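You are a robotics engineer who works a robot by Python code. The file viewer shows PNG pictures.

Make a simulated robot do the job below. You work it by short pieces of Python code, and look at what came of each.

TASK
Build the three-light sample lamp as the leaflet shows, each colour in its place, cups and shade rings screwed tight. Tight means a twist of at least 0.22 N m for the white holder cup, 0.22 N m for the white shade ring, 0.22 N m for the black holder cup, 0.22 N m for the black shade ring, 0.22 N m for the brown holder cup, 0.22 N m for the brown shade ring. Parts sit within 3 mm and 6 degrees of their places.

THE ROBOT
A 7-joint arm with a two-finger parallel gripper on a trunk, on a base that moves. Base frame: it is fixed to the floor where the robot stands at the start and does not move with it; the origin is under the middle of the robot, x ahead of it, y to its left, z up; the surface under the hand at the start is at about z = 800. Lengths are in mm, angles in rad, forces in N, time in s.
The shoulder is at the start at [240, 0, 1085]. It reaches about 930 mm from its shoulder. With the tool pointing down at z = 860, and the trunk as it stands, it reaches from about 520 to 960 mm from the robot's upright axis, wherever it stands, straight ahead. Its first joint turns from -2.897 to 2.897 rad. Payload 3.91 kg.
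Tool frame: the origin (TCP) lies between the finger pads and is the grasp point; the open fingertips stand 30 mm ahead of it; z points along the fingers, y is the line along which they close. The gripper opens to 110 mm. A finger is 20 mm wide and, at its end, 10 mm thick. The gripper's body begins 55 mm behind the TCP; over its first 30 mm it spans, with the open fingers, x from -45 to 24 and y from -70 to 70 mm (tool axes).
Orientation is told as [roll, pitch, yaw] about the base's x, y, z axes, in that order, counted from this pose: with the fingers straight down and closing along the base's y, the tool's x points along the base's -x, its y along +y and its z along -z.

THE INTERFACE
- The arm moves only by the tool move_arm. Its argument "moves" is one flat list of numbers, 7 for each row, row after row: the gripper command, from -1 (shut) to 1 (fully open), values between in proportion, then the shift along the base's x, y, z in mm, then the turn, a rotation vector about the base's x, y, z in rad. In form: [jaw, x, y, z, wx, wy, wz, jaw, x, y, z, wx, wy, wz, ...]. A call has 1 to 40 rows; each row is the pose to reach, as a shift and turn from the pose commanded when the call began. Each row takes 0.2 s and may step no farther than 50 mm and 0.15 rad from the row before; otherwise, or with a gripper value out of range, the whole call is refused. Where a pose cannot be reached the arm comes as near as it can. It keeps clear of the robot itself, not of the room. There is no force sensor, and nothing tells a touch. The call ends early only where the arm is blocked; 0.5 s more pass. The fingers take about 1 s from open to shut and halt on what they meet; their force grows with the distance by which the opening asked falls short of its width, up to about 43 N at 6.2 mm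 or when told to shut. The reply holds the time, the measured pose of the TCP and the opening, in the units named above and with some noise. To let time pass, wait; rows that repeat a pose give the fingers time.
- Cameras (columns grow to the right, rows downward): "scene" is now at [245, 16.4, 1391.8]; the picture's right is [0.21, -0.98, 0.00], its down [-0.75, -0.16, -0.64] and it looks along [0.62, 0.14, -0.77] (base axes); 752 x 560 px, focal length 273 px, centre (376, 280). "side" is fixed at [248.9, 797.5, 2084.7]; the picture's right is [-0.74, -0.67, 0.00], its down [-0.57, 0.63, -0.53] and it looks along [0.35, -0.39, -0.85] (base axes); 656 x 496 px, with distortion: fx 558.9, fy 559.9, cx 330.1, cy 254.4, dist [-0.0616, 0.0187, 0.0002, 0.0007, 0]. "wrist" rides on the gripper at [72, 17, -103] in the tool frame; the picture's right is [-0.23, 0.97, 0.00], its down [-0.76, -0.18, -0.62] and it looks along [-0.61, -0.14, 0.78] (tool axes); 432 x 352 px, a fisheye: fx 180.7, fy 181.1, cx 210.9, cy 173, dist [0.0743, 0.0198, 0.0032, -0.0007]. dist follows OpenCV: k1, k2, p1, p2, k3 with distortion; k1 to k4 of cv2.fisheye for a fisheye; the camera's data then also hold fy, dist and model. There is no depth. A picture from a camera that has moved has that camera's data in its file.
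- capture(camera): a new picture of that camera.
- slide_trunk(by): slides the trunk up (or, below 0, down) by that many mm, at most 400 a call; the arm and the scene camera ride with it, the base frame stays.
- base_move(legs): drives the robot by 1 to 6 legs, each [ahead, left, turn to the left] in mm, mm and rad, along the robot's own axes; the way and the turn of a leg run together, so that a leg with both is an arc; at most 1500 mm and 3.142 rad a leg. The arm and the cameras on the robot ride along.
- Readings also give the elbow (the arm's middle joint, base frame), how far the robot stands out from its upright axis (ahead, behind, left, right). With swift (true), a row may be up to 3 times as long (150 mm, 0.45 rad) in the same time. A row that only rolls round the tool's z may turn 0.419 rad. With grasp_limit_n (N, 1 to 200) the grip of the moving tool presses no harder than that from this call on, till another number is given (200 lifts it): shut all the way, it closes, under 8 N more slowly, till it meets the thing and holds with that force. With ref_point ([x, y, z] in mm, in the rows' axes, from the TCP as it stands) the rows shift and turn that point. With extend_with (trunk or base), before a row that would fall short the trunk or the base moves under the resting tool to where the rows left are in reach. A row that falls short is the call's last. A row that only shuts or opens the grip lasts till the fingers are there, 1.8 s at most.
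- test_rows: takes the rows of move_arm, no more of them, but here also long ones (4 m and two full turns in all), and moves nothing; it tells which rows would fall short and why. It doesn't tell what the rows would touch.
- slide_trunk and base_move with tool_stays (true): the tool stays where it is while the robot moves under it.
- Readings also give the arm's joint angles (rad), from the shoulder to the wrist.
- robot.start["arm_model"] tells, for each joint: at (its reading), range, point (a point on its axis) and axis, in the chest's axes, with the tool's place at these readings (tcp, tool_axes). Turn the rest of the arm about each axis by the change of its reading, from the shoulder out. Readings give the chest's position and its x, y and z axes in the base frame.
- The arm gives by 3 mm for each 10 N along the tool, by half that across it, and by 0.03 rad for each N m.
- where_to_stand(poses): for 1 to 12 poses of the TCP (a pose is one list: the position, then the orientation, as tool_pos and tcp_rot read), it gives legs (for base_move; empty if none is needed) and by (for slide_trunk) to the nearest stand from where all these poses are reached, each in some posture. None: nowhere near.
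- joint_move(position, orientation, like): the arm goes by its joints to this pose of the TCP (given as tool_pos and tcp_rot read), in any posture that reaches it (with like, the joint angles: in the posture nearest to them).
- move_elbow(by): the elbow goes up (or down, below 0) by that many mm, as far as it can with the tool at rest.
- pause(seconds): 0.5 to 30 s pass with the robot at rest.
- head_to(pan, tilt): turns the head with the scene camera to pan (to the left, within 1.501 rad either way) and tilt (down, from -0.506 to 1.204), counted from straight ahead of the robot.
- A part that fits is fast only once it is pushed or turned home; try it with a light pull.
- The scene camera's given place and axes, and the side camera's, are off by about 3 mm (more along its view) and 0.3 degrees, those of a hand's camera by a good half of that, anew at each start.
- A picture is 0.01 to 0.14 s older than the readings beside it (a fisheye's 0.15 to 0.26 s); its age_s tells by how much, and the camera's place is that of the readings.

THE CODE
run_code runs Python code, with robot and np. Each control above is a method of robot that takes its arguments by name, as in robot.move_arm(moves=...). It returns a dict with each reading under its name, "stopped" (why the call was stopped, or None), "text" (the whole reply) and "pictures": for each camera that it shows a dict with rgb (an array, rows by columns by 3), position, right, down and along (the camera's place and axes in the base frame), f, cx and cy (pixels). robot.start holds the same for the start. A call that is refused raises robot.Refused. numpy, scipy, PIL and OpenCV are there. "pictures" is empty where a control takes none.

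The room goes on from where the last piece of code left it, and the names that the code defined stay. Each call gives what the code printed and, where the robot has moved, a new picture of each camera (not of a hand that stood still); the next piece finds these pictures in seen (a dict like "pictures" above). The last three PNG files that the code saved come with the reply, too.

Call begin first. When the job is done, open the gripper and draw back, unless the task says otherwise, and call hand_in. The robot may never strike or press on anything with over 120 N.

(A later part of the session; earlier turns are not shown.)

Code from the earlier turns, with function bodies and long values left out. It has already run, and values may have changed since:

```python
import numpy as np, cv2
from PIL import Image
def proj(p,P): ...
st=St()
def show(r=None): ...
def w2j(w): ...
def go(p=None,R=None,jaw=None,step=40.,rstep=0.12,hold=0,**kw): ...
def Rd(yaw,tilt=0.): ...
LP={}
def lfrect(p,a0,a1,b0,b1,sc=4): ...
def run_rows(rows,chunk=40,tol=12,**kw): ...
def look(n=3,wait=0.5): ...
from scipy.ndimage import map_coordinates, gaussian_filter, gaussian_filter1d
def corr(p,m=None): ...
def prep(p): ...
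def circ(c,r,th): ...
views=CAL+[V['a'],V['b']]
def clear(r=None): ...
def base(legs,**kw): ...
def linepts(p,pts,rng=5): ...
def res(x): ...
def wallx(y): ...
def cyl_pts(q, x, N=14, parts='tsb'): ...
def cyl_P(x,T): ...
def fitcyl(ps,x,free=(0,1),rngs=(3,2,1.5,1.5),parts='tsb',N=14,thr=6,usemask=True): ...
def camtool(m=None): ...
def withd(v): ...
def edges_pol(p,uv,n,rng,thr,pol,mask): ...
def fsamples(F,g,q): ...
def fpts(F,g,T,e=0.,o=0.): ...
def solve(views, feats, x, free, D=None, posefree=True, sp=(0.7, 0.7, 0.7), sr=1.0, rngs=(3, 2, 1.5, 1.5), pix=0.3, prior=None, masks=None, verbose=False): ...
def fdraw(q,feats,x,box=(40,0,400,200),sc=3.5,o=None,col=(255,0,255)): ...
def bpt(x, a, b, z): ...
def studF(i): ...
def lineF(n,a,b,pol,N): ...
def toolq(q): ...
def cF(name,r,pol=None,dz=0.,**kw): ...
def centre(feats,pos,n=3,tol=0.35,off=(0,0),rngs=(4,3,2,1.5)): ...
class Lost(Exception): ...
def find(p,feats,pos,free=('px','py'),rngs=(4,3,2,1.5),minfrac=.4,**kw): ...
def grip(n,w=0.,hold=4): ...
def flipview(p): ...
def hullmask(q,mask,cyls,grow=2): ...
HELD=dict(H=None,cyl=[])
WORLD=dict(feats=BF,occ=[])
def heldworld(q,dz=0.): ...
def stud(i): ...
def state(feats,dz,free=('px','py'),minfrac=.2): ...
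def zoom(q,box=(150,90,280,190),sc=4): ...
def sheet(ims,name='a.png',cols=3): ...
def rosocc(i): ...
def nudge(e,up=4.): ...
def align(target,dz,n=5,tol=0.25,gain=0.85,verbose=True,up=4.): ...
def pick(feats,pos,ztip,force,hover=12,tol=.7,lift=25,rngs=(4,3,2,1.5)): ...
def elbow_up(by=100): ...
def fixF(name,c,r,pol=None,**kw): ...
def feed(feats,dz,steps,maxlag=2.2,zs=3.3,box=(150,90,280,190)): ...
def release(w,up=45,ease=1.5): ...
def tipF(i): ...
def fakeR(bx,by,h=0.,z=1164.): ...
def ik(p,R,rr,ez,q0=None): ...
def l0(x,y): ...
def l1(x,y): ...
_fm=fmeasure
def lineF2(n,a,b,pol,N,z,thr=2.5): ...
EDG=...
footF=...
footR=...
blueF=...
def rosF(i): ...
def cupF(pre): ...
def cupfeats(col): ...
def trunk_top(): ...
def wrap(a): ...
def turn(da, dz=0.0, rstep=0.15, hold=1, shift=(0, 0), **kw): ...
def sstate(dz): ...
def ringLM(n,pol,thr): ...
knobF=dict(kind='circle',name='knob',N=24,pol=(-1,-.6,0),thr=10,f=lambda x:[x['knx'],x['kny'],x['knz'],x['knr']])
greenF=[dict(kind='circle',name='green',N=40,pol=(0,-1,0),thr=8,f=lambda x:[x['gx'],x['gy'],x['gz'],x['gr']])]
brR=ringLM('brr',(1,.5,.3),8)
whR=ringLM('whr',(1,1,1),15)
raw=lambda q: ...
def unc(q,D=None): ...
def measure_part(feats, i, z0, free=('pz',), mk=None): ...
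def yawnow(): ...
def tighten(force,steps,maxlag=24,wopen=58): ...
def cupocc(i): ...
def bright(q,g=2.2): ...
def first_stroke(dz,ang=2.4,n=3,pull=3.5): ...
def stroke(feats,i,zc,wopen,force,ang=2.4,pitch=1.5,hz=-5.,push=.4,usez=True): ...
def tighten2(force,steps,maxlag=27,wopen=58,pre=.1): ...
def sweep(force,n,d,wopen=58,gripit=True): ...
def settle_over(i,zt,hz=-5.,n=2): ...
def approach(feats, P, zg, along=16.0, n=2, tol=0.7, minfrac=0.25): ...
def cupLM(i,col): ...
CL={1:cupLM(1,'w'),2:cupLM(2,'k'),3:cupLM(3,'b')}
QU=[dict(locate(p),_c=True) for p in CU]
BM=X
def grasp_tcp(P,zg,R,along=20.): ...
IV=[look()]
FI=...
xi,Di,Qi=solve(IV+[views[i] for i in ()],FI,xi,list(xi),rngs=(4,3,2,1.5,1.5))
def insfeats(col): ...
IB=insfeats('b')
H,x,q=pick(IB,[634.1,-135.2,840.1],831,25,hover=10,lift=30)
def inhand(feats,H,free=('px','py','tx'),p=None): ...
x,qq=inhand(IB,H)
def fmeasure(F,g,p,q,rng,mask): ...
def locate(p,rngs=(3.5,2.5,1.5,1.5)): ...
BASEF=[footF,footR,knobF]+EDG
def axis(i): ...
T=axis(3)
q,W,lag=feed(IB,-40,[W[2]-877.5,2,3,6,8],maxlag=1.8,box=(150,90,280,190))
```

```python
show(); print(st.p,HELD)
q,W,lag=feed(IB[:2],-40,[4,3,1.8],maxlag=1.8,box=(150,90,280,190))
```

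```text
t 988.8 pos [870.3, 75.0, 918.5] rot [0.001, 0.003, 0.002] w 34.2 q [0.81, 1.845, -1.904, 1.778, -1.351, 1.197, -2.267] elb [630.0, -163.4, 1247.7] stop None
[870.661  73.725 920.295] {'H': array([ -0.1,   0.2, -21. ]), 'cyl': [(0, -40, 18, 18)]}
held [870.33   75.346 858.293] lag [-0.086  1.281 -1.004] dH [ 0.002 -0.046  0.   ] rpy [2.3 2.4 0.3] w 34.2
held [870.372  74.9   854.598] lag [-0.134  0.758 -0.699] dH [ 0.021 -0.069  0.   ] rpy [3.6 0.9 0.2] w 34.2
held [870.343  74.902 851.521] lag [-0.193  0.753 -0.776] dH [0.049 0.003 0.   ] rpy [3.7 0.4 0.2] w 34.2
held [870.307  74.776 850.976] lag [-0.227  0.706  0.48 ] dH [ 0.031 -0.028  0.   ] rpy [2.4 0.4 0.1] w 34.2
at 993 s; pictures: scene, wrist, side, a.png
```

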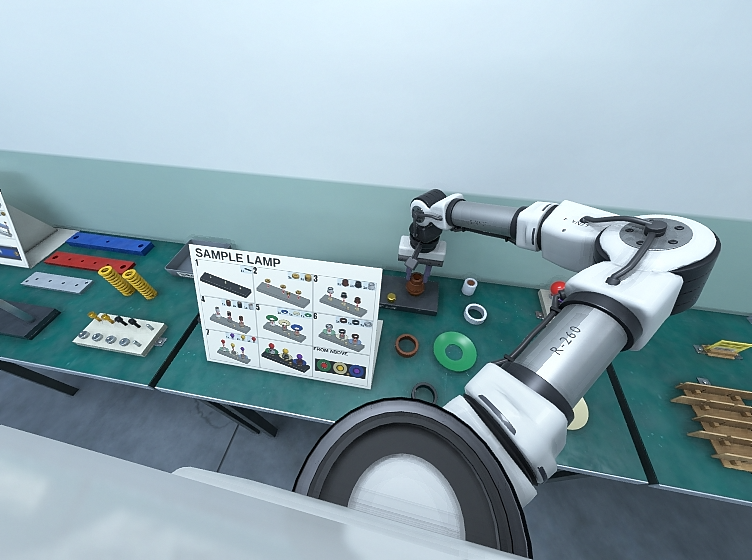

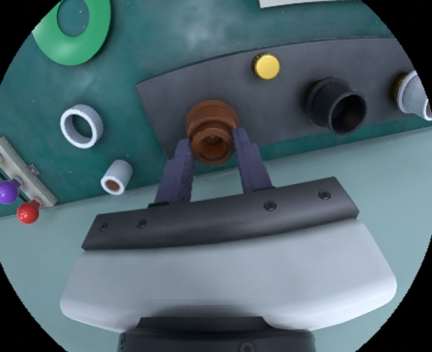

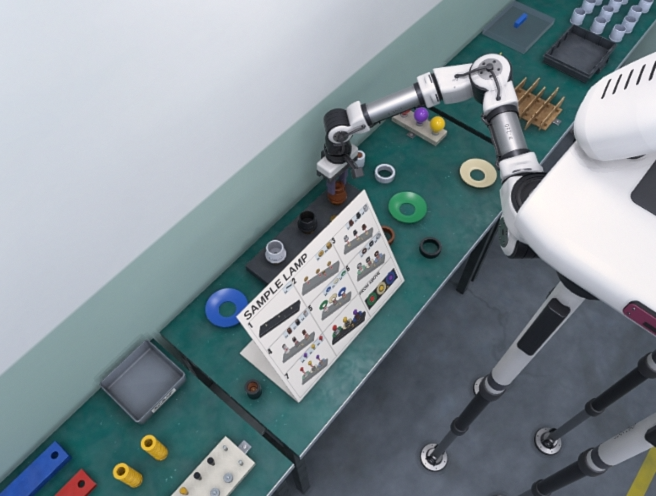

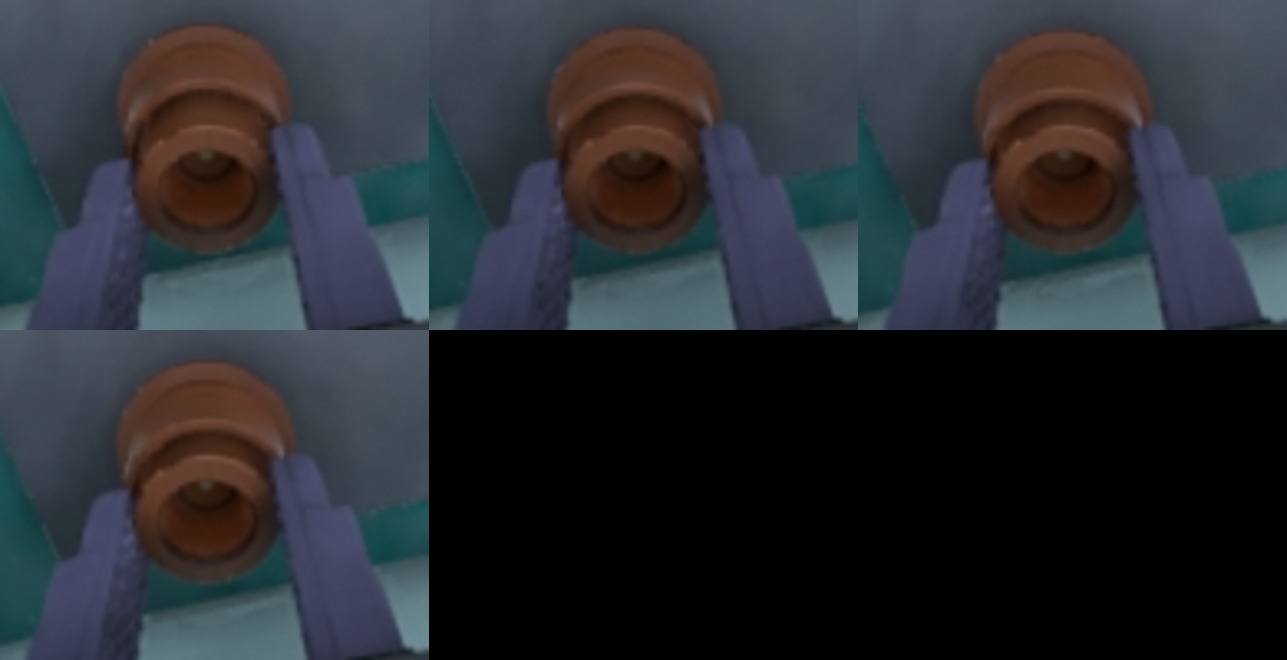

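```python
q,W,lag=feed(IB[:2],-40,[1.2,1.2,1.2,1.2,1.2],maxlag=5.2,box=(150,90,280,190))
```

```text
held [870.306  74.784 850.924] lag [-0.228  0.716  0.428] dH [ 0.025 -0.057  0.   ] rpy [2.3 0.4 0.3] w 34.2
held [870.328  74.757 850.878] lag [-0.229  0.747  1.582] dH [ 0.033 -0.021  0.   ] rpy [1.4 0.1 0.3] w 34.2
held [870.328  74.759 850.903] lag [-0.268  0.745  2.808] dH [ 0.019 -0.031  0.   ] rpy [ 1.5 -0.6  0.3] w 34.2
held [870.336  74.73  850.852] lag [-0.28   0.718  3.956] dH [ 0.038 -0.05   0.   ] rpy [ 1.4 -0.9  0.4] w 34.2
held [870.342  74.757 850.846] lag [-0.278  0.739  5.15 ] dH [ 0.07  -0.086  0.   ] rpy [ 1.5 -1.   0.5] w 34.2
held [870.351  74.728 850.873] lag [-0.297  0.697  6.378] dH [ 0.09  -0.075  0.   ] rpy [ 1.7 -1.4  0.4] w 34.2
  resistance 6.0
at 998 s; pictures: scene, wrist, side, a.png
```

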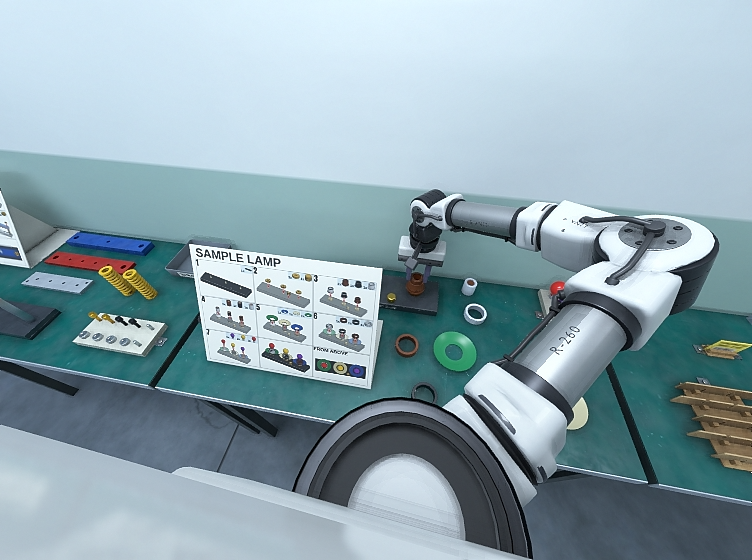

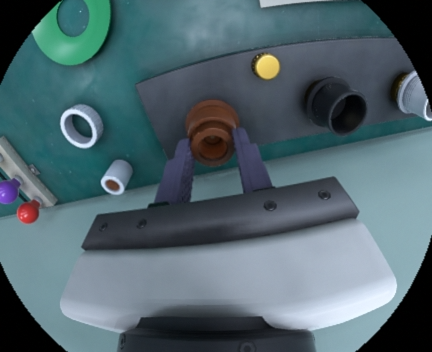

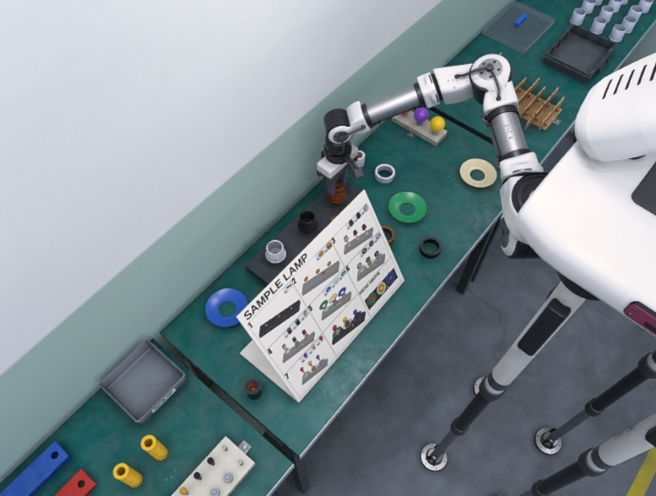

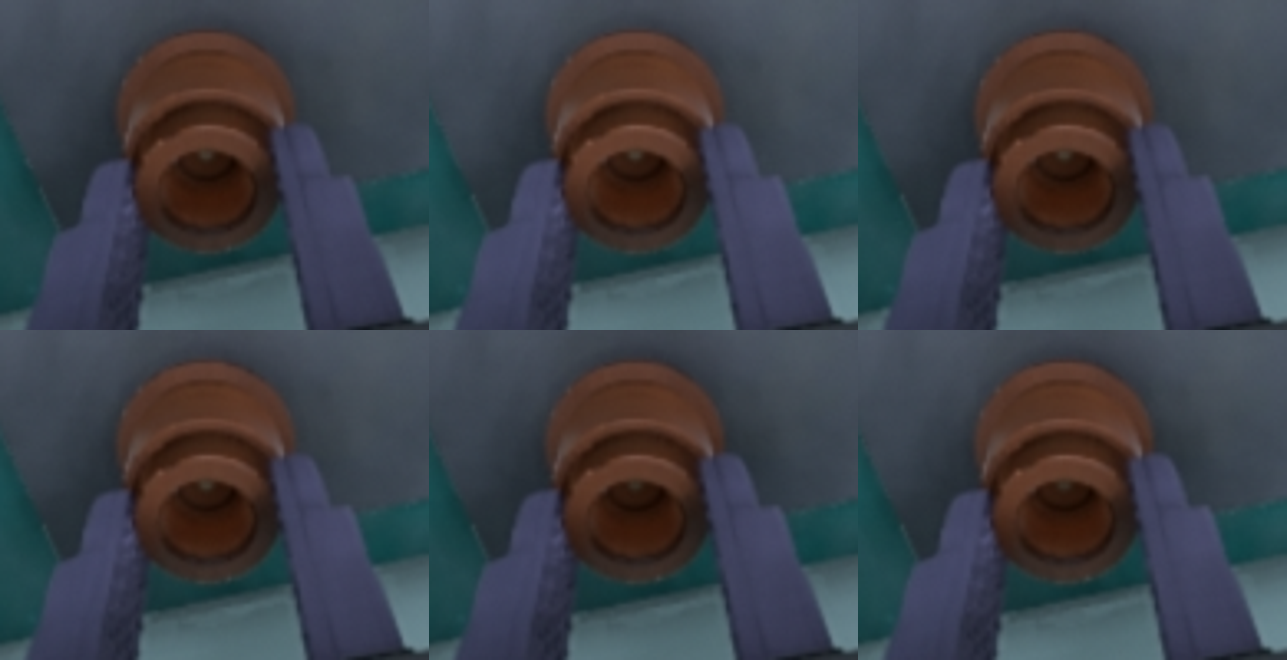

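```python
go(st.p+[0,0,7],step=3,hold=1); q,W=state(IB[:2],-40)
for k in range(2):
    go(st.p+[0,0,1.5],hold=1); q,W=state(IB[:2],-40)
ims=[]
for i,vi,box in((1,0,(180,80,250,155)),(1,2,(275,5,355,80)),(3,4,(178,88,248,163))):
    T_=axis(i); F=[fixF('fl%d'%z,[T_[0],T_[1],z],18.6,arc=(2.0,4.3),N=14) for z in(845,851)]+[fixF('h',[T_[0],T_[1],851],5.5,N=12)]
    o=fdraw(bright(QU[vi],1.5),F,BM,box,7); ims.append(cv2.resize(o,(490,525)))
sheet(ims)
for i,vi in((1,0),(1,1),(1,2),(3,4),(3,5)):
    T_=axis(i); F=dict(kind='circle',name='fl',N=20,arc=(2.2,4.1),thr=2,f=lambda x:[T_[0],T_[1],x['z'],18.6])
    print(i,vi,solve([QU[vi]],[F],dict(z=849.),['z'],posefree=False,rngs=(3,2,1.5))[0],solve.info)
```

```text
held [870.073  74.724 850.93 ] lag [-0.419  0.57  -0.567] dH [ 0.026 -0.055  0.   ] rpy [ 3.8  1.1 -0.1] w 34.1
held [869.95   75.633 852.83 ] lag [-0.636  1.563 -0.167] dH [ 0.045 -0.057  0.   ] rpy [ 2.4 -0.4  0.3] w 34.1
held [869.225  74.48  853.78 ] lag [-1.343  0.312 -0.717] dH [ 0.038 -0.048  0.   ] rpy [ 4.  -0.1  0.3] w 34.1
1 0 {'z': np.float64(846.2070787930984)} {'fl': (20, 0.21)}
1 1 {'z': np.float64(846.167026796644)} {'fl': (13, 0.16)}
1 2 {'z': np.float64(848.1463523980274)} {'fl': (20, 0.14)}
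3 4 {'z': np.float64(849.281070469001)} {'fl': (18, 0.48)}
3 5 {'z': np.float64(846.0636652423254)} {'fl': (20, 0.11)}
at 1002 s; pictures: scene, wrist, side, a.png
```

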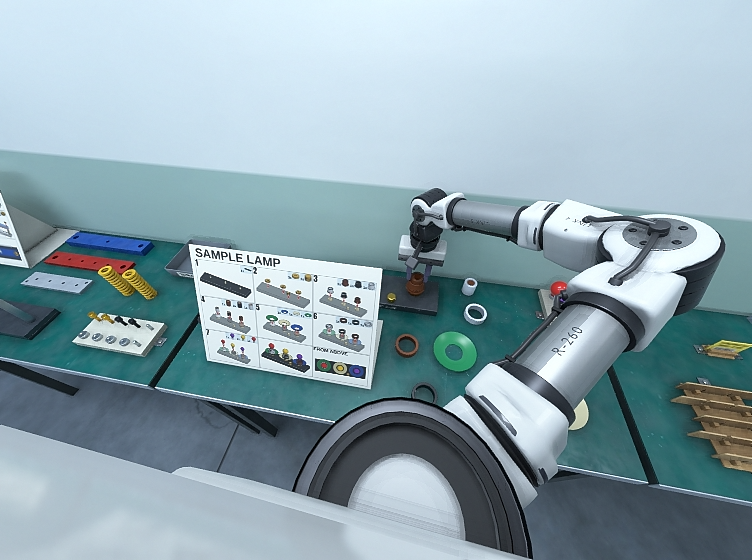

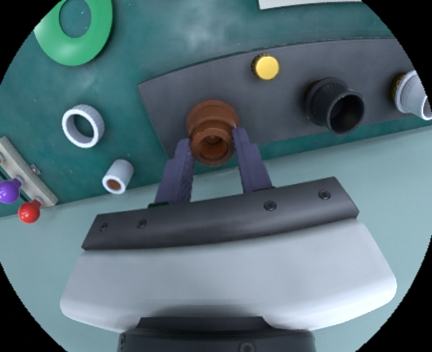

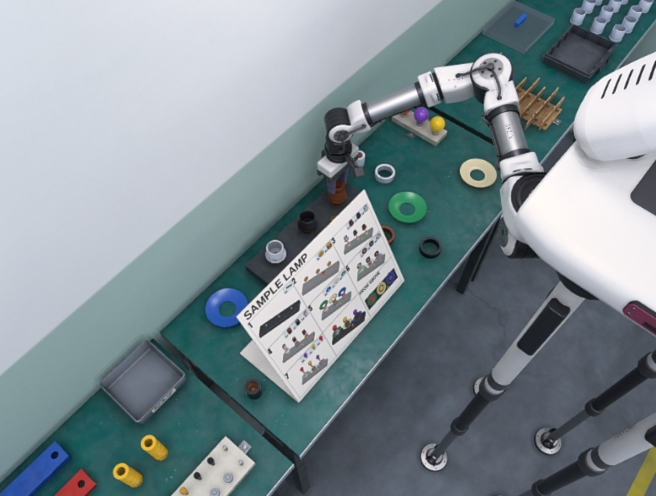

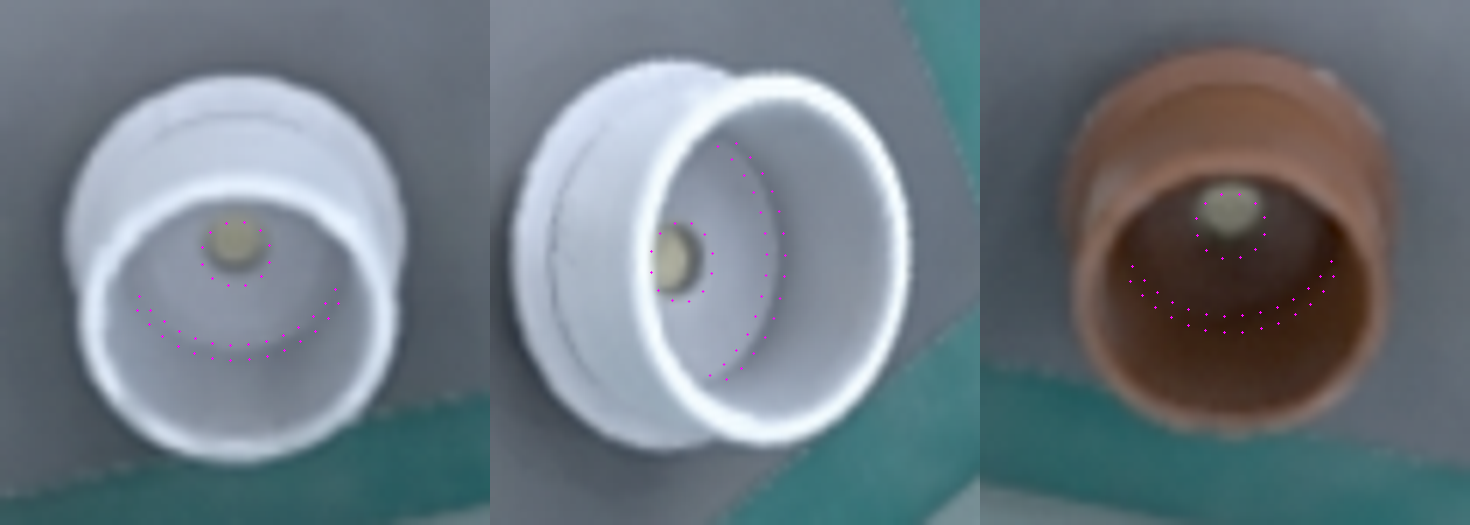

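```python
turn(.55,rstep=.2)
go(st.p+[0,0,-6.2],step=2,hold=1); q,W,lag,yl=sstate(-40)
for k in range(8):
    turn(-.29); q,W,lag,yl=sstate(-40)
    if yl>22: break
```

```text
yaw 0.55 held [870.14  74.25 850.64] lag [-0.3  0.3  2.3] tilt [2.  0.9] yawlag -1.3 (read 0) w 34.3 D [0.  0.1 0.3] n 320
yaw 0.26 held [869.76  74.55 850.82] lag [-0.8  0.7  2.5] tilt [-1.3  0. ] yawlag -1.4 (read 2) w 34.3 D [-0.3 -0.4  1. ] n 265
yaw -0.03 held [869.51  74.39 850.88] lag [-1.2  0.5  2.6] tilt [-0.7 -2.1] yawlag -3.7 (read -1) w 34.3 D [-0.8 -0.6  0.2] n 216
yaw -0.32 held [869.26  75.19 850.86] lag [-1.3  1.3  2.6] tilt [-0.1 -0.6] yawlag -0.1 (read -2) w 34.3 D [0.1 0.5 0. ] n 224
yaw -0.61 held [869.12  75.23 851.01] lag [-1.5  1.4  2.7] tilt [-1.  -2.2] yawlag 1.7 (read 4) w 34.3 D [-0.   1.7  0.3] n 247
yaw -0.90 held [869.49  76.08 851.19] lag [-1.   2.2  2.9] tilt [-1.9  0.5] yawlag 0.0 (read 2) w 34.3 D [-0.2  1.1  1.4] n 216
yaw -1.19 held [870.6   76.44 852.56] lag [0.1 2.4 4.3] tilt [0.3 2.4] yawlag -3.1 (read 0) w 34.0 D [1.1 1.7 2.3] n 189
yaw -1.48 held [871.7   76.45 852.72] lag [1.2 2.5 4.4] tilt [-1.5  0.7] yawlag -3.1 (read -3) w 34.3 D [2.7 0.6 2.5] n 173
yaw -1.77 held [870.91  76.65 851.6 ] lag [0.6 2.9 3.3] tilt [-3.  -2.8] yawlag 0.0 (read 1) w 34.1 D [2.6 1.1 0.9] n 188
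at 1014 s; pictures: scene, wrist, side
```

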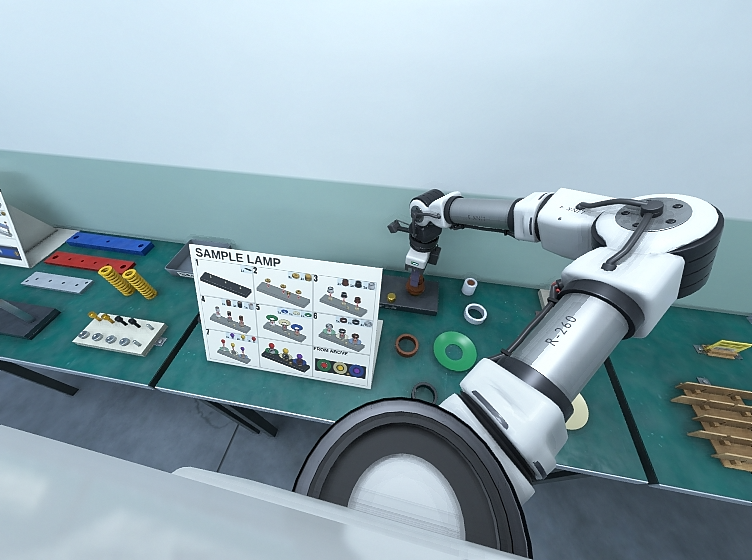

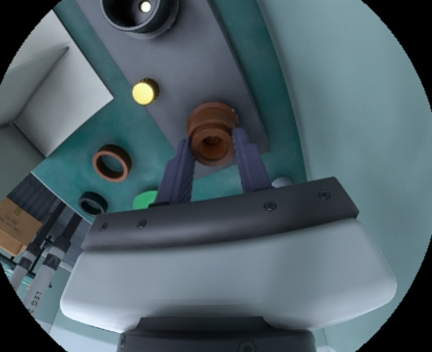

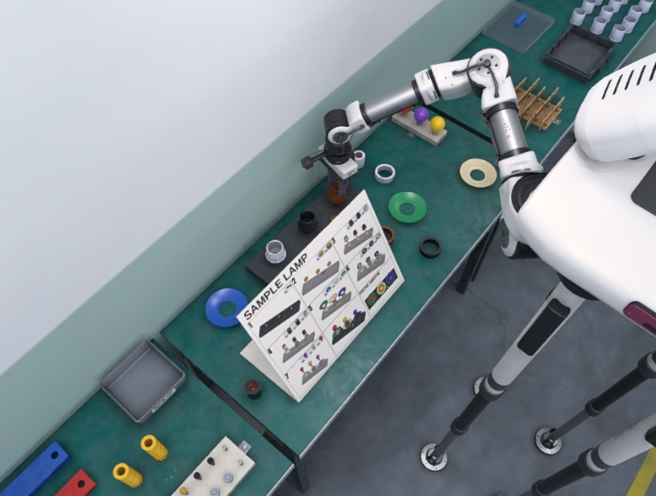

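```python
Image.fromarray(fdraw(q,WORLD['feats'],BM,(0,0,432,240),3)).save('b.png'); print(solve.info)
z1=W[2]
go(st.p+[0,0,6],step=2,hold=1); q,W,lag,yl=sstate(-40); print('rose',W[2]-z1)
# leaflet: how far does the insert stand out of the cup in steps 5 and 6?
Image.fromarray(np.vstack([lfrect(LP['b'],.36,.64,.28,.55,11)[:700,:1270],lfrect(LP['a'],.67,.95,.28,.55,11)[100:700,:1270]])).save('a.png')
```

```text
{'foot': (13, 0.3), 'footR': (14, 0.19), 'knob': (24, 0.37), 'front': (29, 0.62), 'back': (27, 1.04), 'right': (6, 1.02), 'brr': (30, 0.22), 'brri': (30, 0.19), 'c2i': (15, 0.33)}
yaw -1.77 held [872.61  76.52 855.47] lag [2.5 2.7 1.2] tilt [-6.3 -2.6] yawlag 1.8 (read 2) w 34.4 D [2.2 0.8 1.9] n 191
rose 3.8797095491701157
at 1016 s; pictures: scene, wrist, side, b.png, a.png
```

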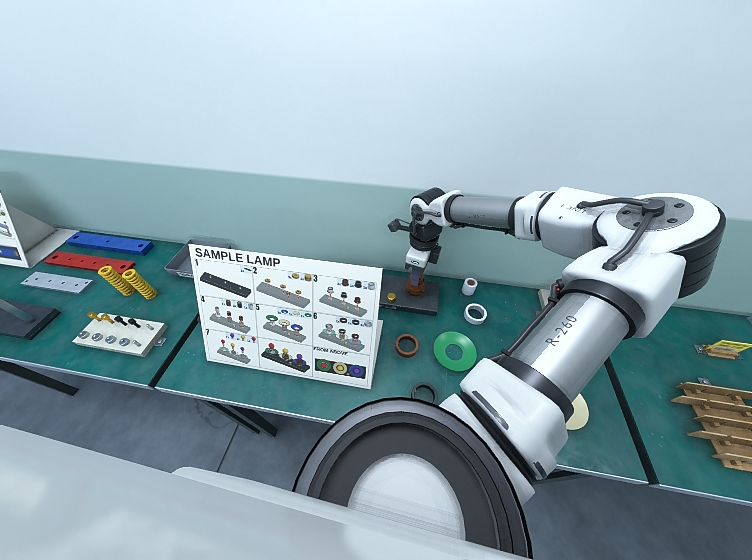

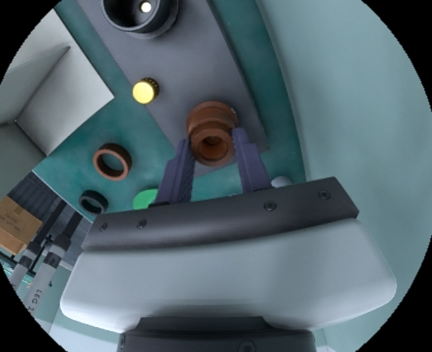

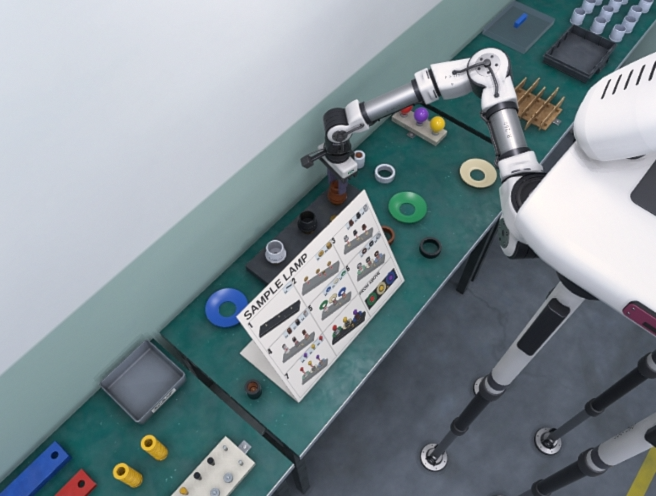

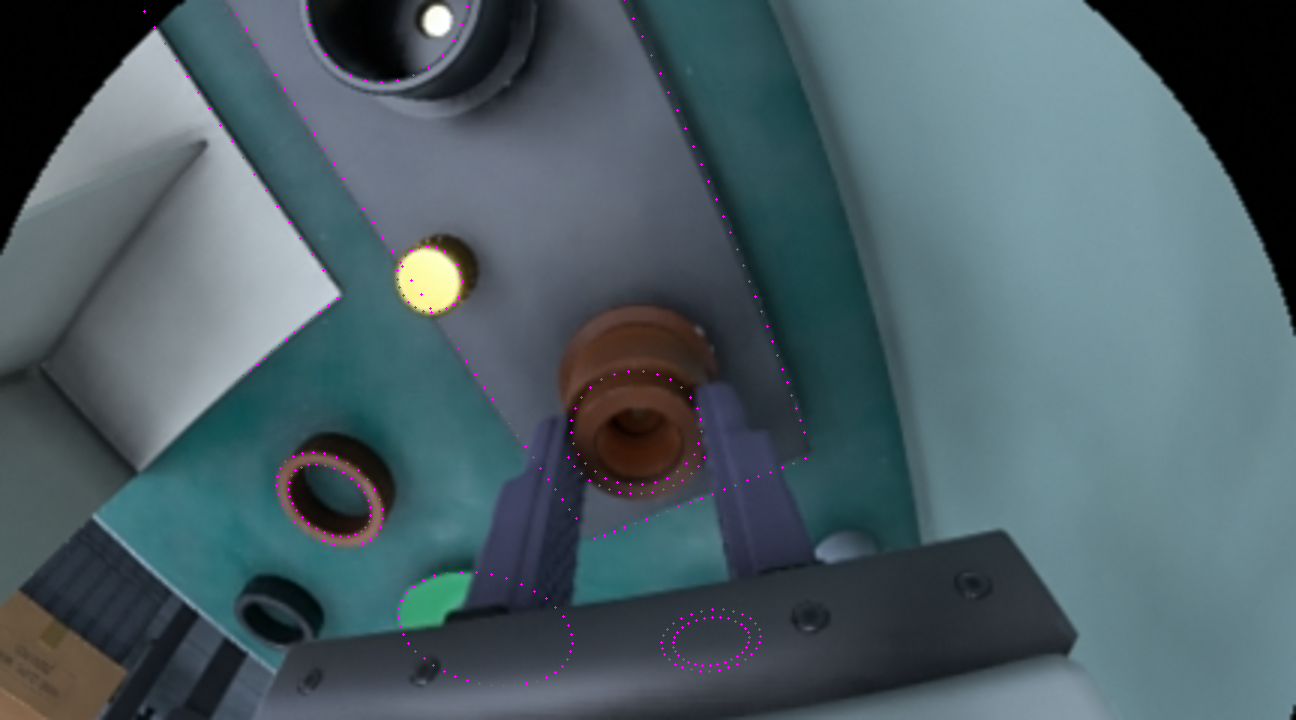

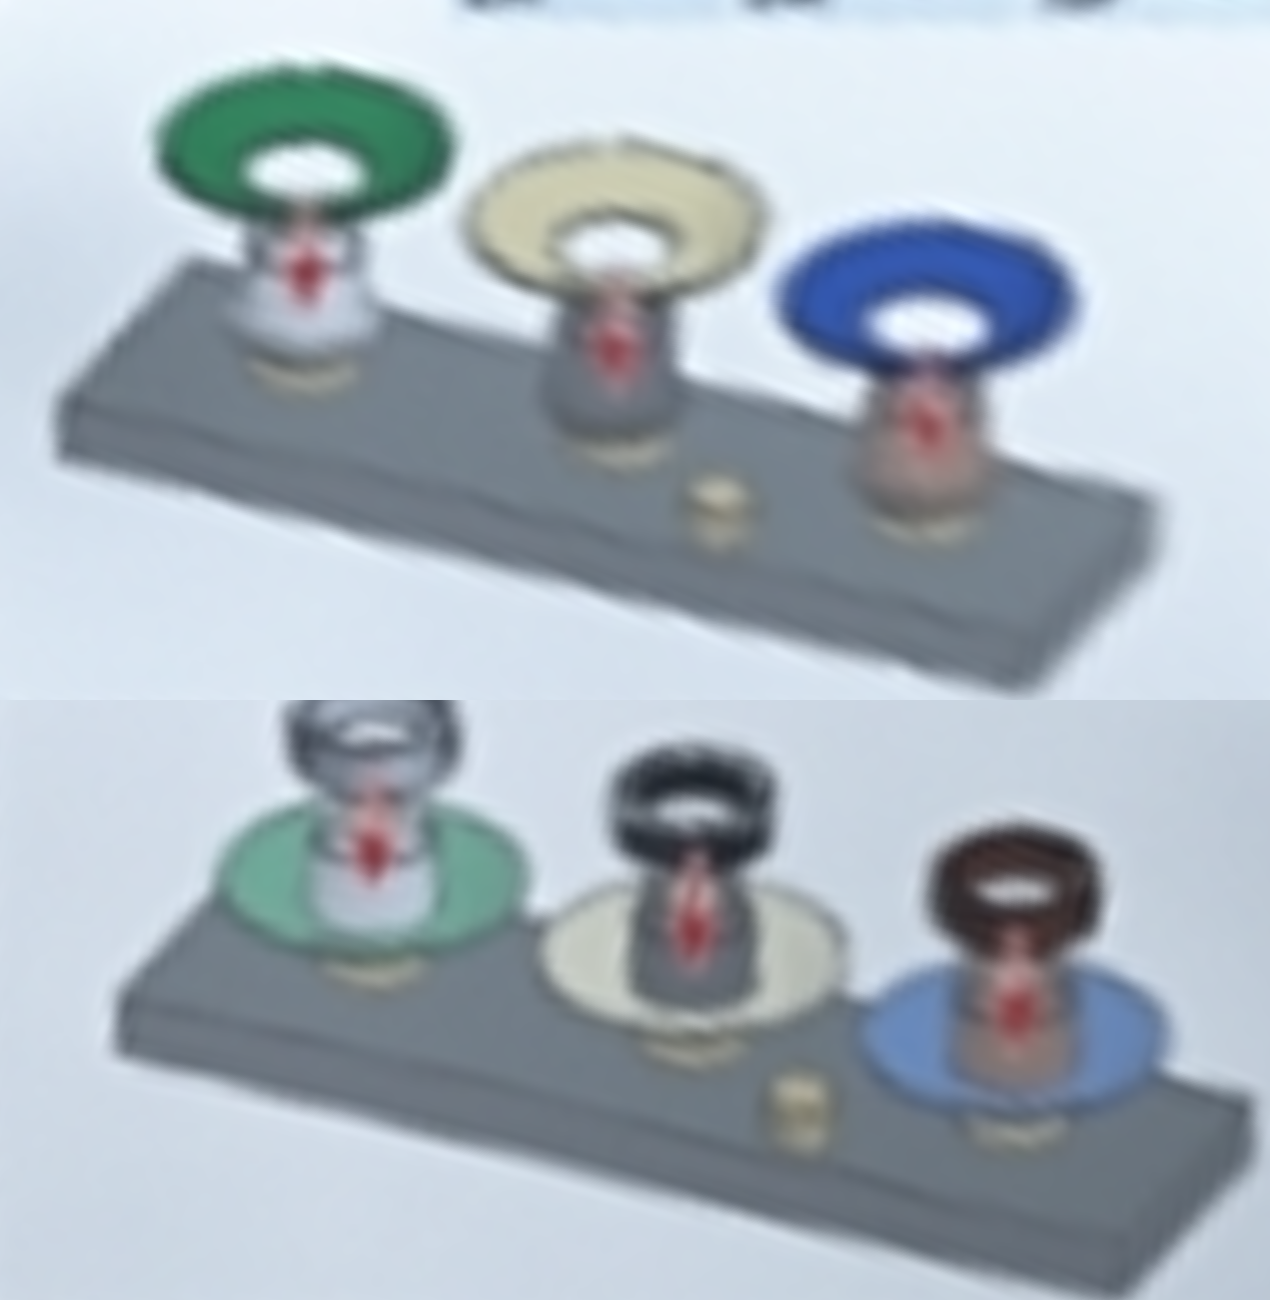

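```python
WORLD['feats']=BASEF+blueF+whR+greenF+CL[1]+CL[2][:1]
turn(1.77,rstep=.3); go(st.p+[0,0,-4.2],step=2,hold=1); q,W,lag,yl=sstate(-40)
run_rows([(st.p,st.R,w2j(50))]*3); HELD['H']=None
def insocc(i): c=stud(i); return (c[0],c[1],835,891,27.5,20)
WORLD['occ']=[insocc(3),cupocc(2),cupocc(1)]
go(st.p+[0,0,14],step=7,hold=1)
P,x,q,tp,tR=measure_part(IB[:2],3,890.5); print('insert top',P,solve.info,'tip',tp[2]-30)
run_rows([(st.p,st.R,w2j(16))]*4)
def tipstate():
    q=locate(look()); tp,tR=toolq(q); print('tip',np.round(tp+30*tR[:,2],2),'lag',np.round(tp-st.p,1)); return q,tp
q,tp=tipstate(); go(st.p+[0,0,891.5-(tp[2]-30)],step=3,hold=1); q,tp=tipstate(); l0=tp[2]-st.p[2]
for k in range(8):
    go(st.p+[0,0,-2],hold=1); q,tp=tipstate()
    if tp[2]-st.p[2]-l0>13: break
go(st.p+[0,0,25],step=5,hold=1); run_rows([(st.p,st.R,w2j(50))]*3)
P,x,q,tp,tR=measure_part(IB[:2],3,890.); print('insert top',P,solve.info)
sheet([fdraw(q,IB[:2],x,(150,70,280,190),6)])
```

```text
yaw 0.00 held [869.52  74.84 850.91] lag [-0.8  0.8  0.8] tilt [1.8 4.3] yawlag 1.0 (read 2) w 34.4 D [0.5 0.1 0.8] n 214
insert top [870.164  74.644 890.01 ] {'ii': (30, 0.23), 'io': (24, 0.15)} tip 894.5777771884891
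tip [870.96  74.13 894.85] lag [ 0.4  0.3 -0.2]
tip [870.32  74.99 892.03] lag [-0.2  1.2  0.3]
tip [870.34  74.99 891.94] lag [-0.3  1.3  2.2]
tip [870.34  74.82 892.04] lag [-0.2  1.1  4.3]
tip [870.34  74.84 892.02] lag [-0.3  1.1  6.3]
tip [870.43  74.89 891.98] lag [-0.1  1.1  8.2]
tip [870.42  74.87 892.04] lag [-0.2  1.1 10.3]
tip [870.44  74.87 892.03] lag [-0.2  1.1 12.3]
clock: 1031.2
tool_pos: [871.9, 75.6, 920.9]
tcp_rot: [-0.002, -0.002, 0.004]
width: 15.9
joint angles: [0.824, 1.796, -1.857, 1.773, -1.398, 1.253, -2.258]
elbow: [630.8, -169.1, 1230.4]
joints allow a turn about the tool's z of: [5.411, -0.698]
trunk travel left (down, up): [-677.0, 5.0]
robot x, y, heading: [127.1, 68.4, -0.004]
stands out: [797.0, 340.0, 340.0, 340.0]
chest position: [263.1, 67.0, 1161.4]
chest axes: [[1.0, -0.0022, 0.0026], [0.0022, 1.0, 0.0001], [-0.0026, -0.0001, 1.0]]
head pan, tilt: [0.216, 0.876]
Traceback (most recent call last):
  File "code95", line 14, in <module>
    go(st.p+[0,0,-2],hold=1); q,tp=tipstate()
    ~~^^^^^^^^^^^^^^^^^^^^^^
  File "code4", line 29, in go
    return run_rows(rows,**kw)
  File "code8", line 11, in run_rows
    print(r['text']); sync(r); raise Short(str(r['stopped'])+' ep %.1f er %.3f'%(ep,er))
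                               ^^^^^^^^^^^^^^^^^^^^^^^^^^^^^^^^^^^^^^^^^^^^^^^^^^^^^^^^^
Short: None ep 13.3 er 0.005
at 1031 s; pictures: scene, wrist, side
```

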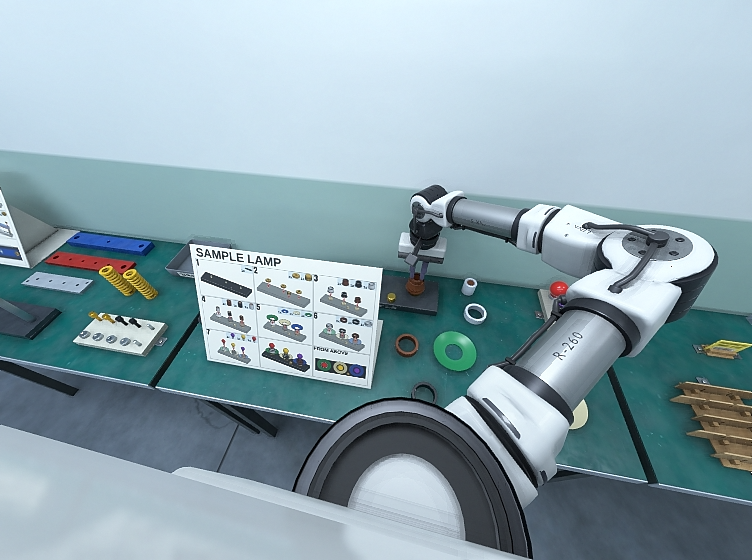

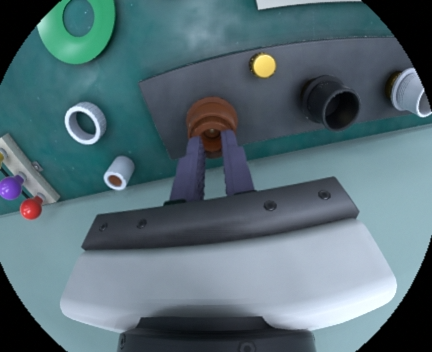

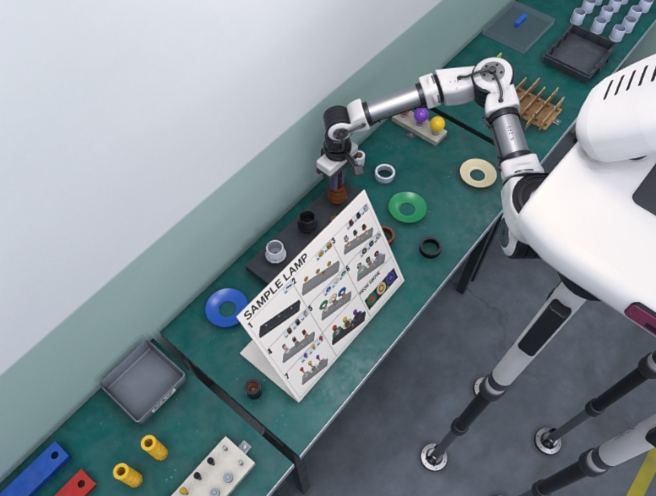

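```python
st.p=np.array([870.6,73.8,907.7]); st.R=Rd(0)
go(st.p+[0,0,16],step=8,hold=1,tol=20); go(st.p+[0,0,25],step=10,hold=1); show(); print(st.p)
go(st.p+[0,0,5],jaw=1.); FV=[]
go([866,200,950]); go([864,323,940]); print(clear())
for pos,yaw in(([864,323,922],0),([864,300,922],0.5),([864,323,922],-1.2),([864,290,922],-1.2),([864,262,925],0),([864,323,922],0.7),([864,350,925],.7)):
    go(pos,Rd(yaw)); FV.append(dict(locate(look(4)),_c=True)); print(clear())
T_=axis(1)
sheet([cv2.resize(zoom(v,tuple(np.r_[np.maximum(proj(v,[T_[0],T_[1],865]).astype(int)-42,0),np.maximum(proj(v,[T_[0],T_[1],865]).astype(int)-42,0)+84]),5),(420,420)) for v in FV[:6]])
```

```text
t 1033.0 pos [872.0, 74.6, 948.5] rot [0.001, 0.004, 0.003] w 15.9 q [0.841, 1.834, -1.81, 1.784, -1.351, 1.29, -2.271] elb [624.3, -171.6, 1246.6] stop None
[870.6  73.8 948.7]
{'upper': 144, 'fore': 73, 'hand': (41, 29), 'elbwall': 182}
{'upper': 136, 'fore': 62, 'hand': (43, 28), 'elbwall': 180}
{'upper': 149, 'fore': 60, 'hand': (34, 23), 'elbwall': 185}
{'upper': 145, 'fore': 70, 'hand': (70, 12), 'elbwall': 182}
{'upper': 166, 'fore': 69, 'hand': (69, 13), 'elbwall': 190}
{'upper': 177, 'fore': 63, 'hand': (41, 30), 'elbwall': 199}
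{'upper': 132, 'fore': 57, 'hand': (40, 13), 'elbwall': 181}
{'upper': 115, 'fore': 58, 'hand': (42, 11), 'elbwall': 177}
at 1051 s; pictures: scene, wrist, side, a.png
```

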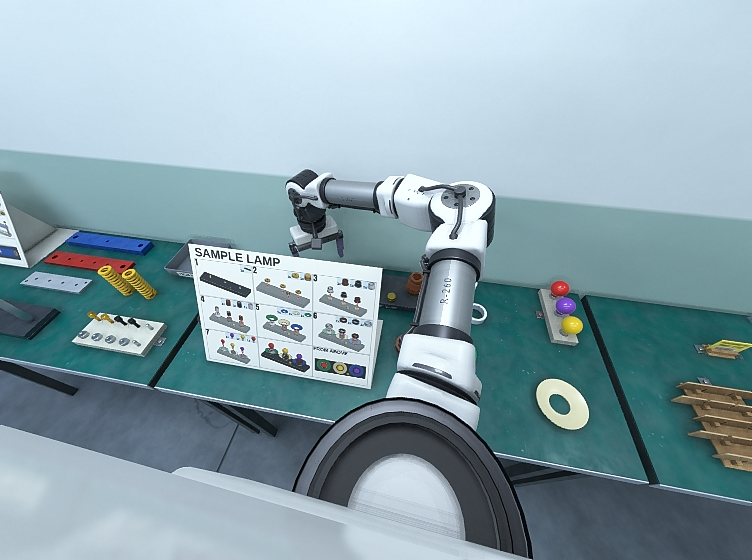

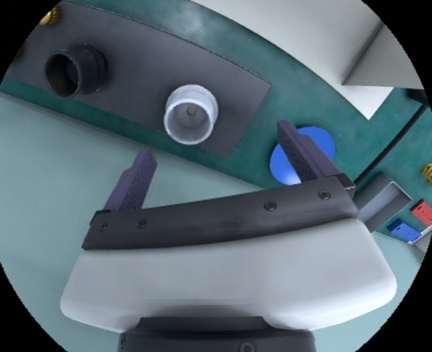

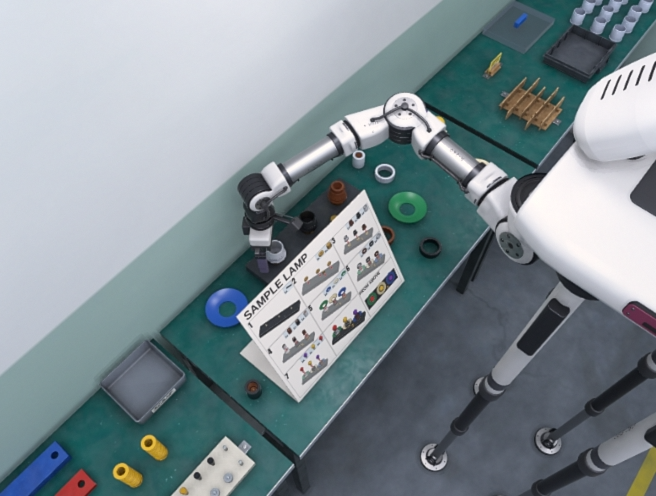

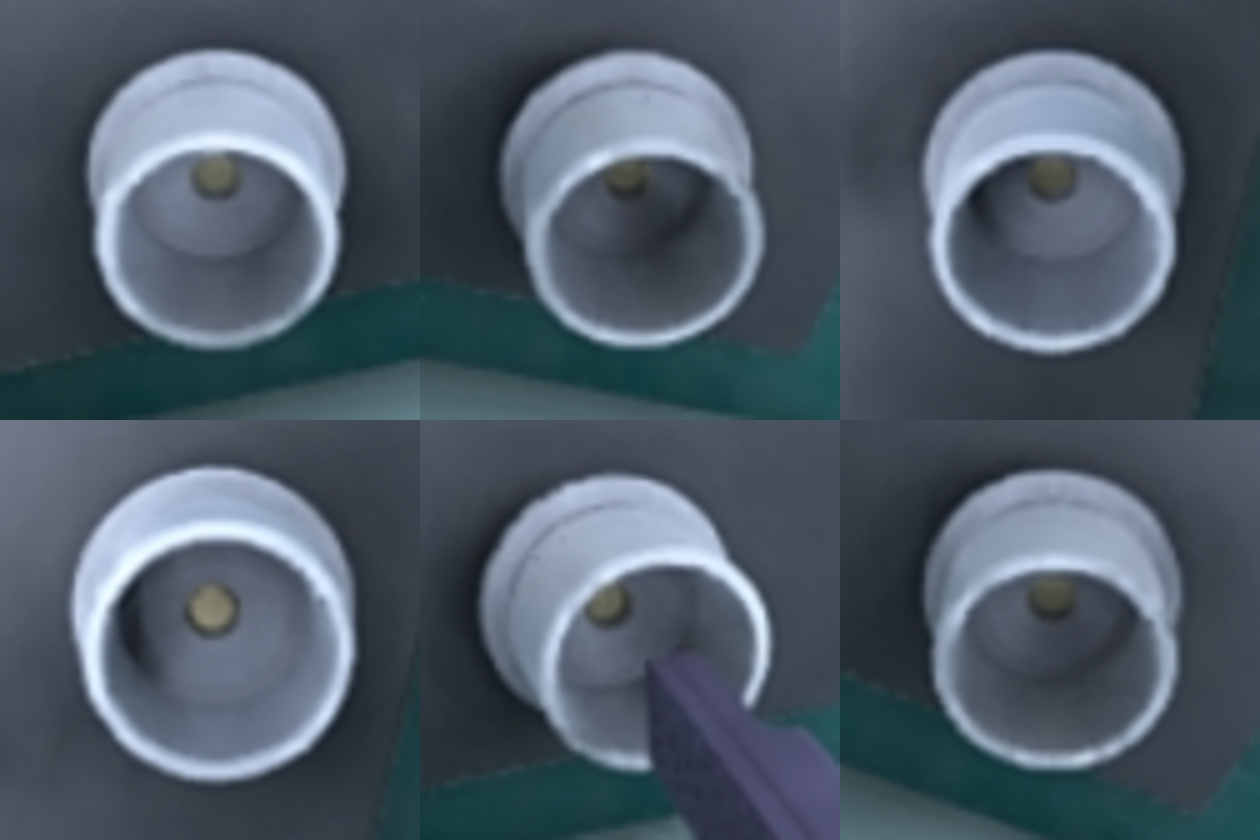

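```python
go([864,323,935],Rd(0))
fe=CL[1]+[dict(kind='circle',name='hole',N=20,arc=(1.3,4.98),pol=(0,.2,1),thr=3,f=lambda x:[x['c1x'],x['c1y'],x['hz'],x['hr']]),
   dict(kind='circle',name='fo',N=20,arc=(-1.2,1.2),pol=-1,thr=8,f=lambda x:[x['c1x'],x['c1y'],x['fz'],x['fr']])]
x,Df,Qf=solve(FV,fe,dict(BM,hz=847.,hr=5.5,fz=845.,fr=27.),['cupz','criw','crow','hz','hr','fz','fr','c1x','c1y'],sp=(.3,.3,.3),sr=.5,rngs=(2,1.5,1.5))
print({k:round(float(x[k]),2) for k in['cupz','criw','crow','hz','hr','fz','fr','c1x','c1y']},solve.info,solve.sd[:7])
zz=np.arange(840,858,.25)
for q in Qf:
    d=q['position'][:2]-np.array([x['c1x'],x['c1y']]); a0=np.arctan2(d[1],d[0]); th=a0+np.pi+np.linspace(-.5,.5,15)
    L_=q['rgb'].astype(float).mean(-1); pr=np.array([map_coordinates(L_,proj(q,circ([x['c1x'],x['c1y'],z],18.65,th)).T[::-1],order=3).mean() for z in zz])
    pr2=gaussian_filter1d(pr,3,order=2,mode='nearest')
    # flange top: dark line where the barrel meets it
    th2=a0+np.linspace(-.6,.6,15); pf=np.array([map_coordinates(L_,proj(q,circ([x['c1x'],x['c1y'],z],22,th2)).T[::-1],order=3).mean() for z in zz])
    print('floor z',zz[8:-8][pr2[8:-8].argmax()],'flange top z',zz[8:-8][gaussian_filter1d(pf,3,order=2,mode='nearest')[8:-8].argmax()])
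```

```text
{'cupz': 879.59, 'criw': 18.69, 'crow': 21.79, 'hz': 847.69, 'hr': 5.25, 'fz': 846.51, 'fr': 27.05, 'c1x': 862.56, 'c1y': 324.48} {'c1i': (202, 0.16), 'c1o': (101, 0.07), 'hole': (140, 0.11), 'fo': (140, 0.09)} [0.377 0.051 0.072 0.488 0.06  0.543 0.086]
floor z 848.75 flange top z 849.75
floor z 848.25 flange top z 850.5
floor z 849.25 flange top z 849.75
floor z 850.0 flange top z 843.5
floor z 848.75 flange top z 850.25
floor z 848.5 flange top z 850.25
floor z 849.25 flange top z 849.75
at 1052 s; pictures: scene, wrist, side
```

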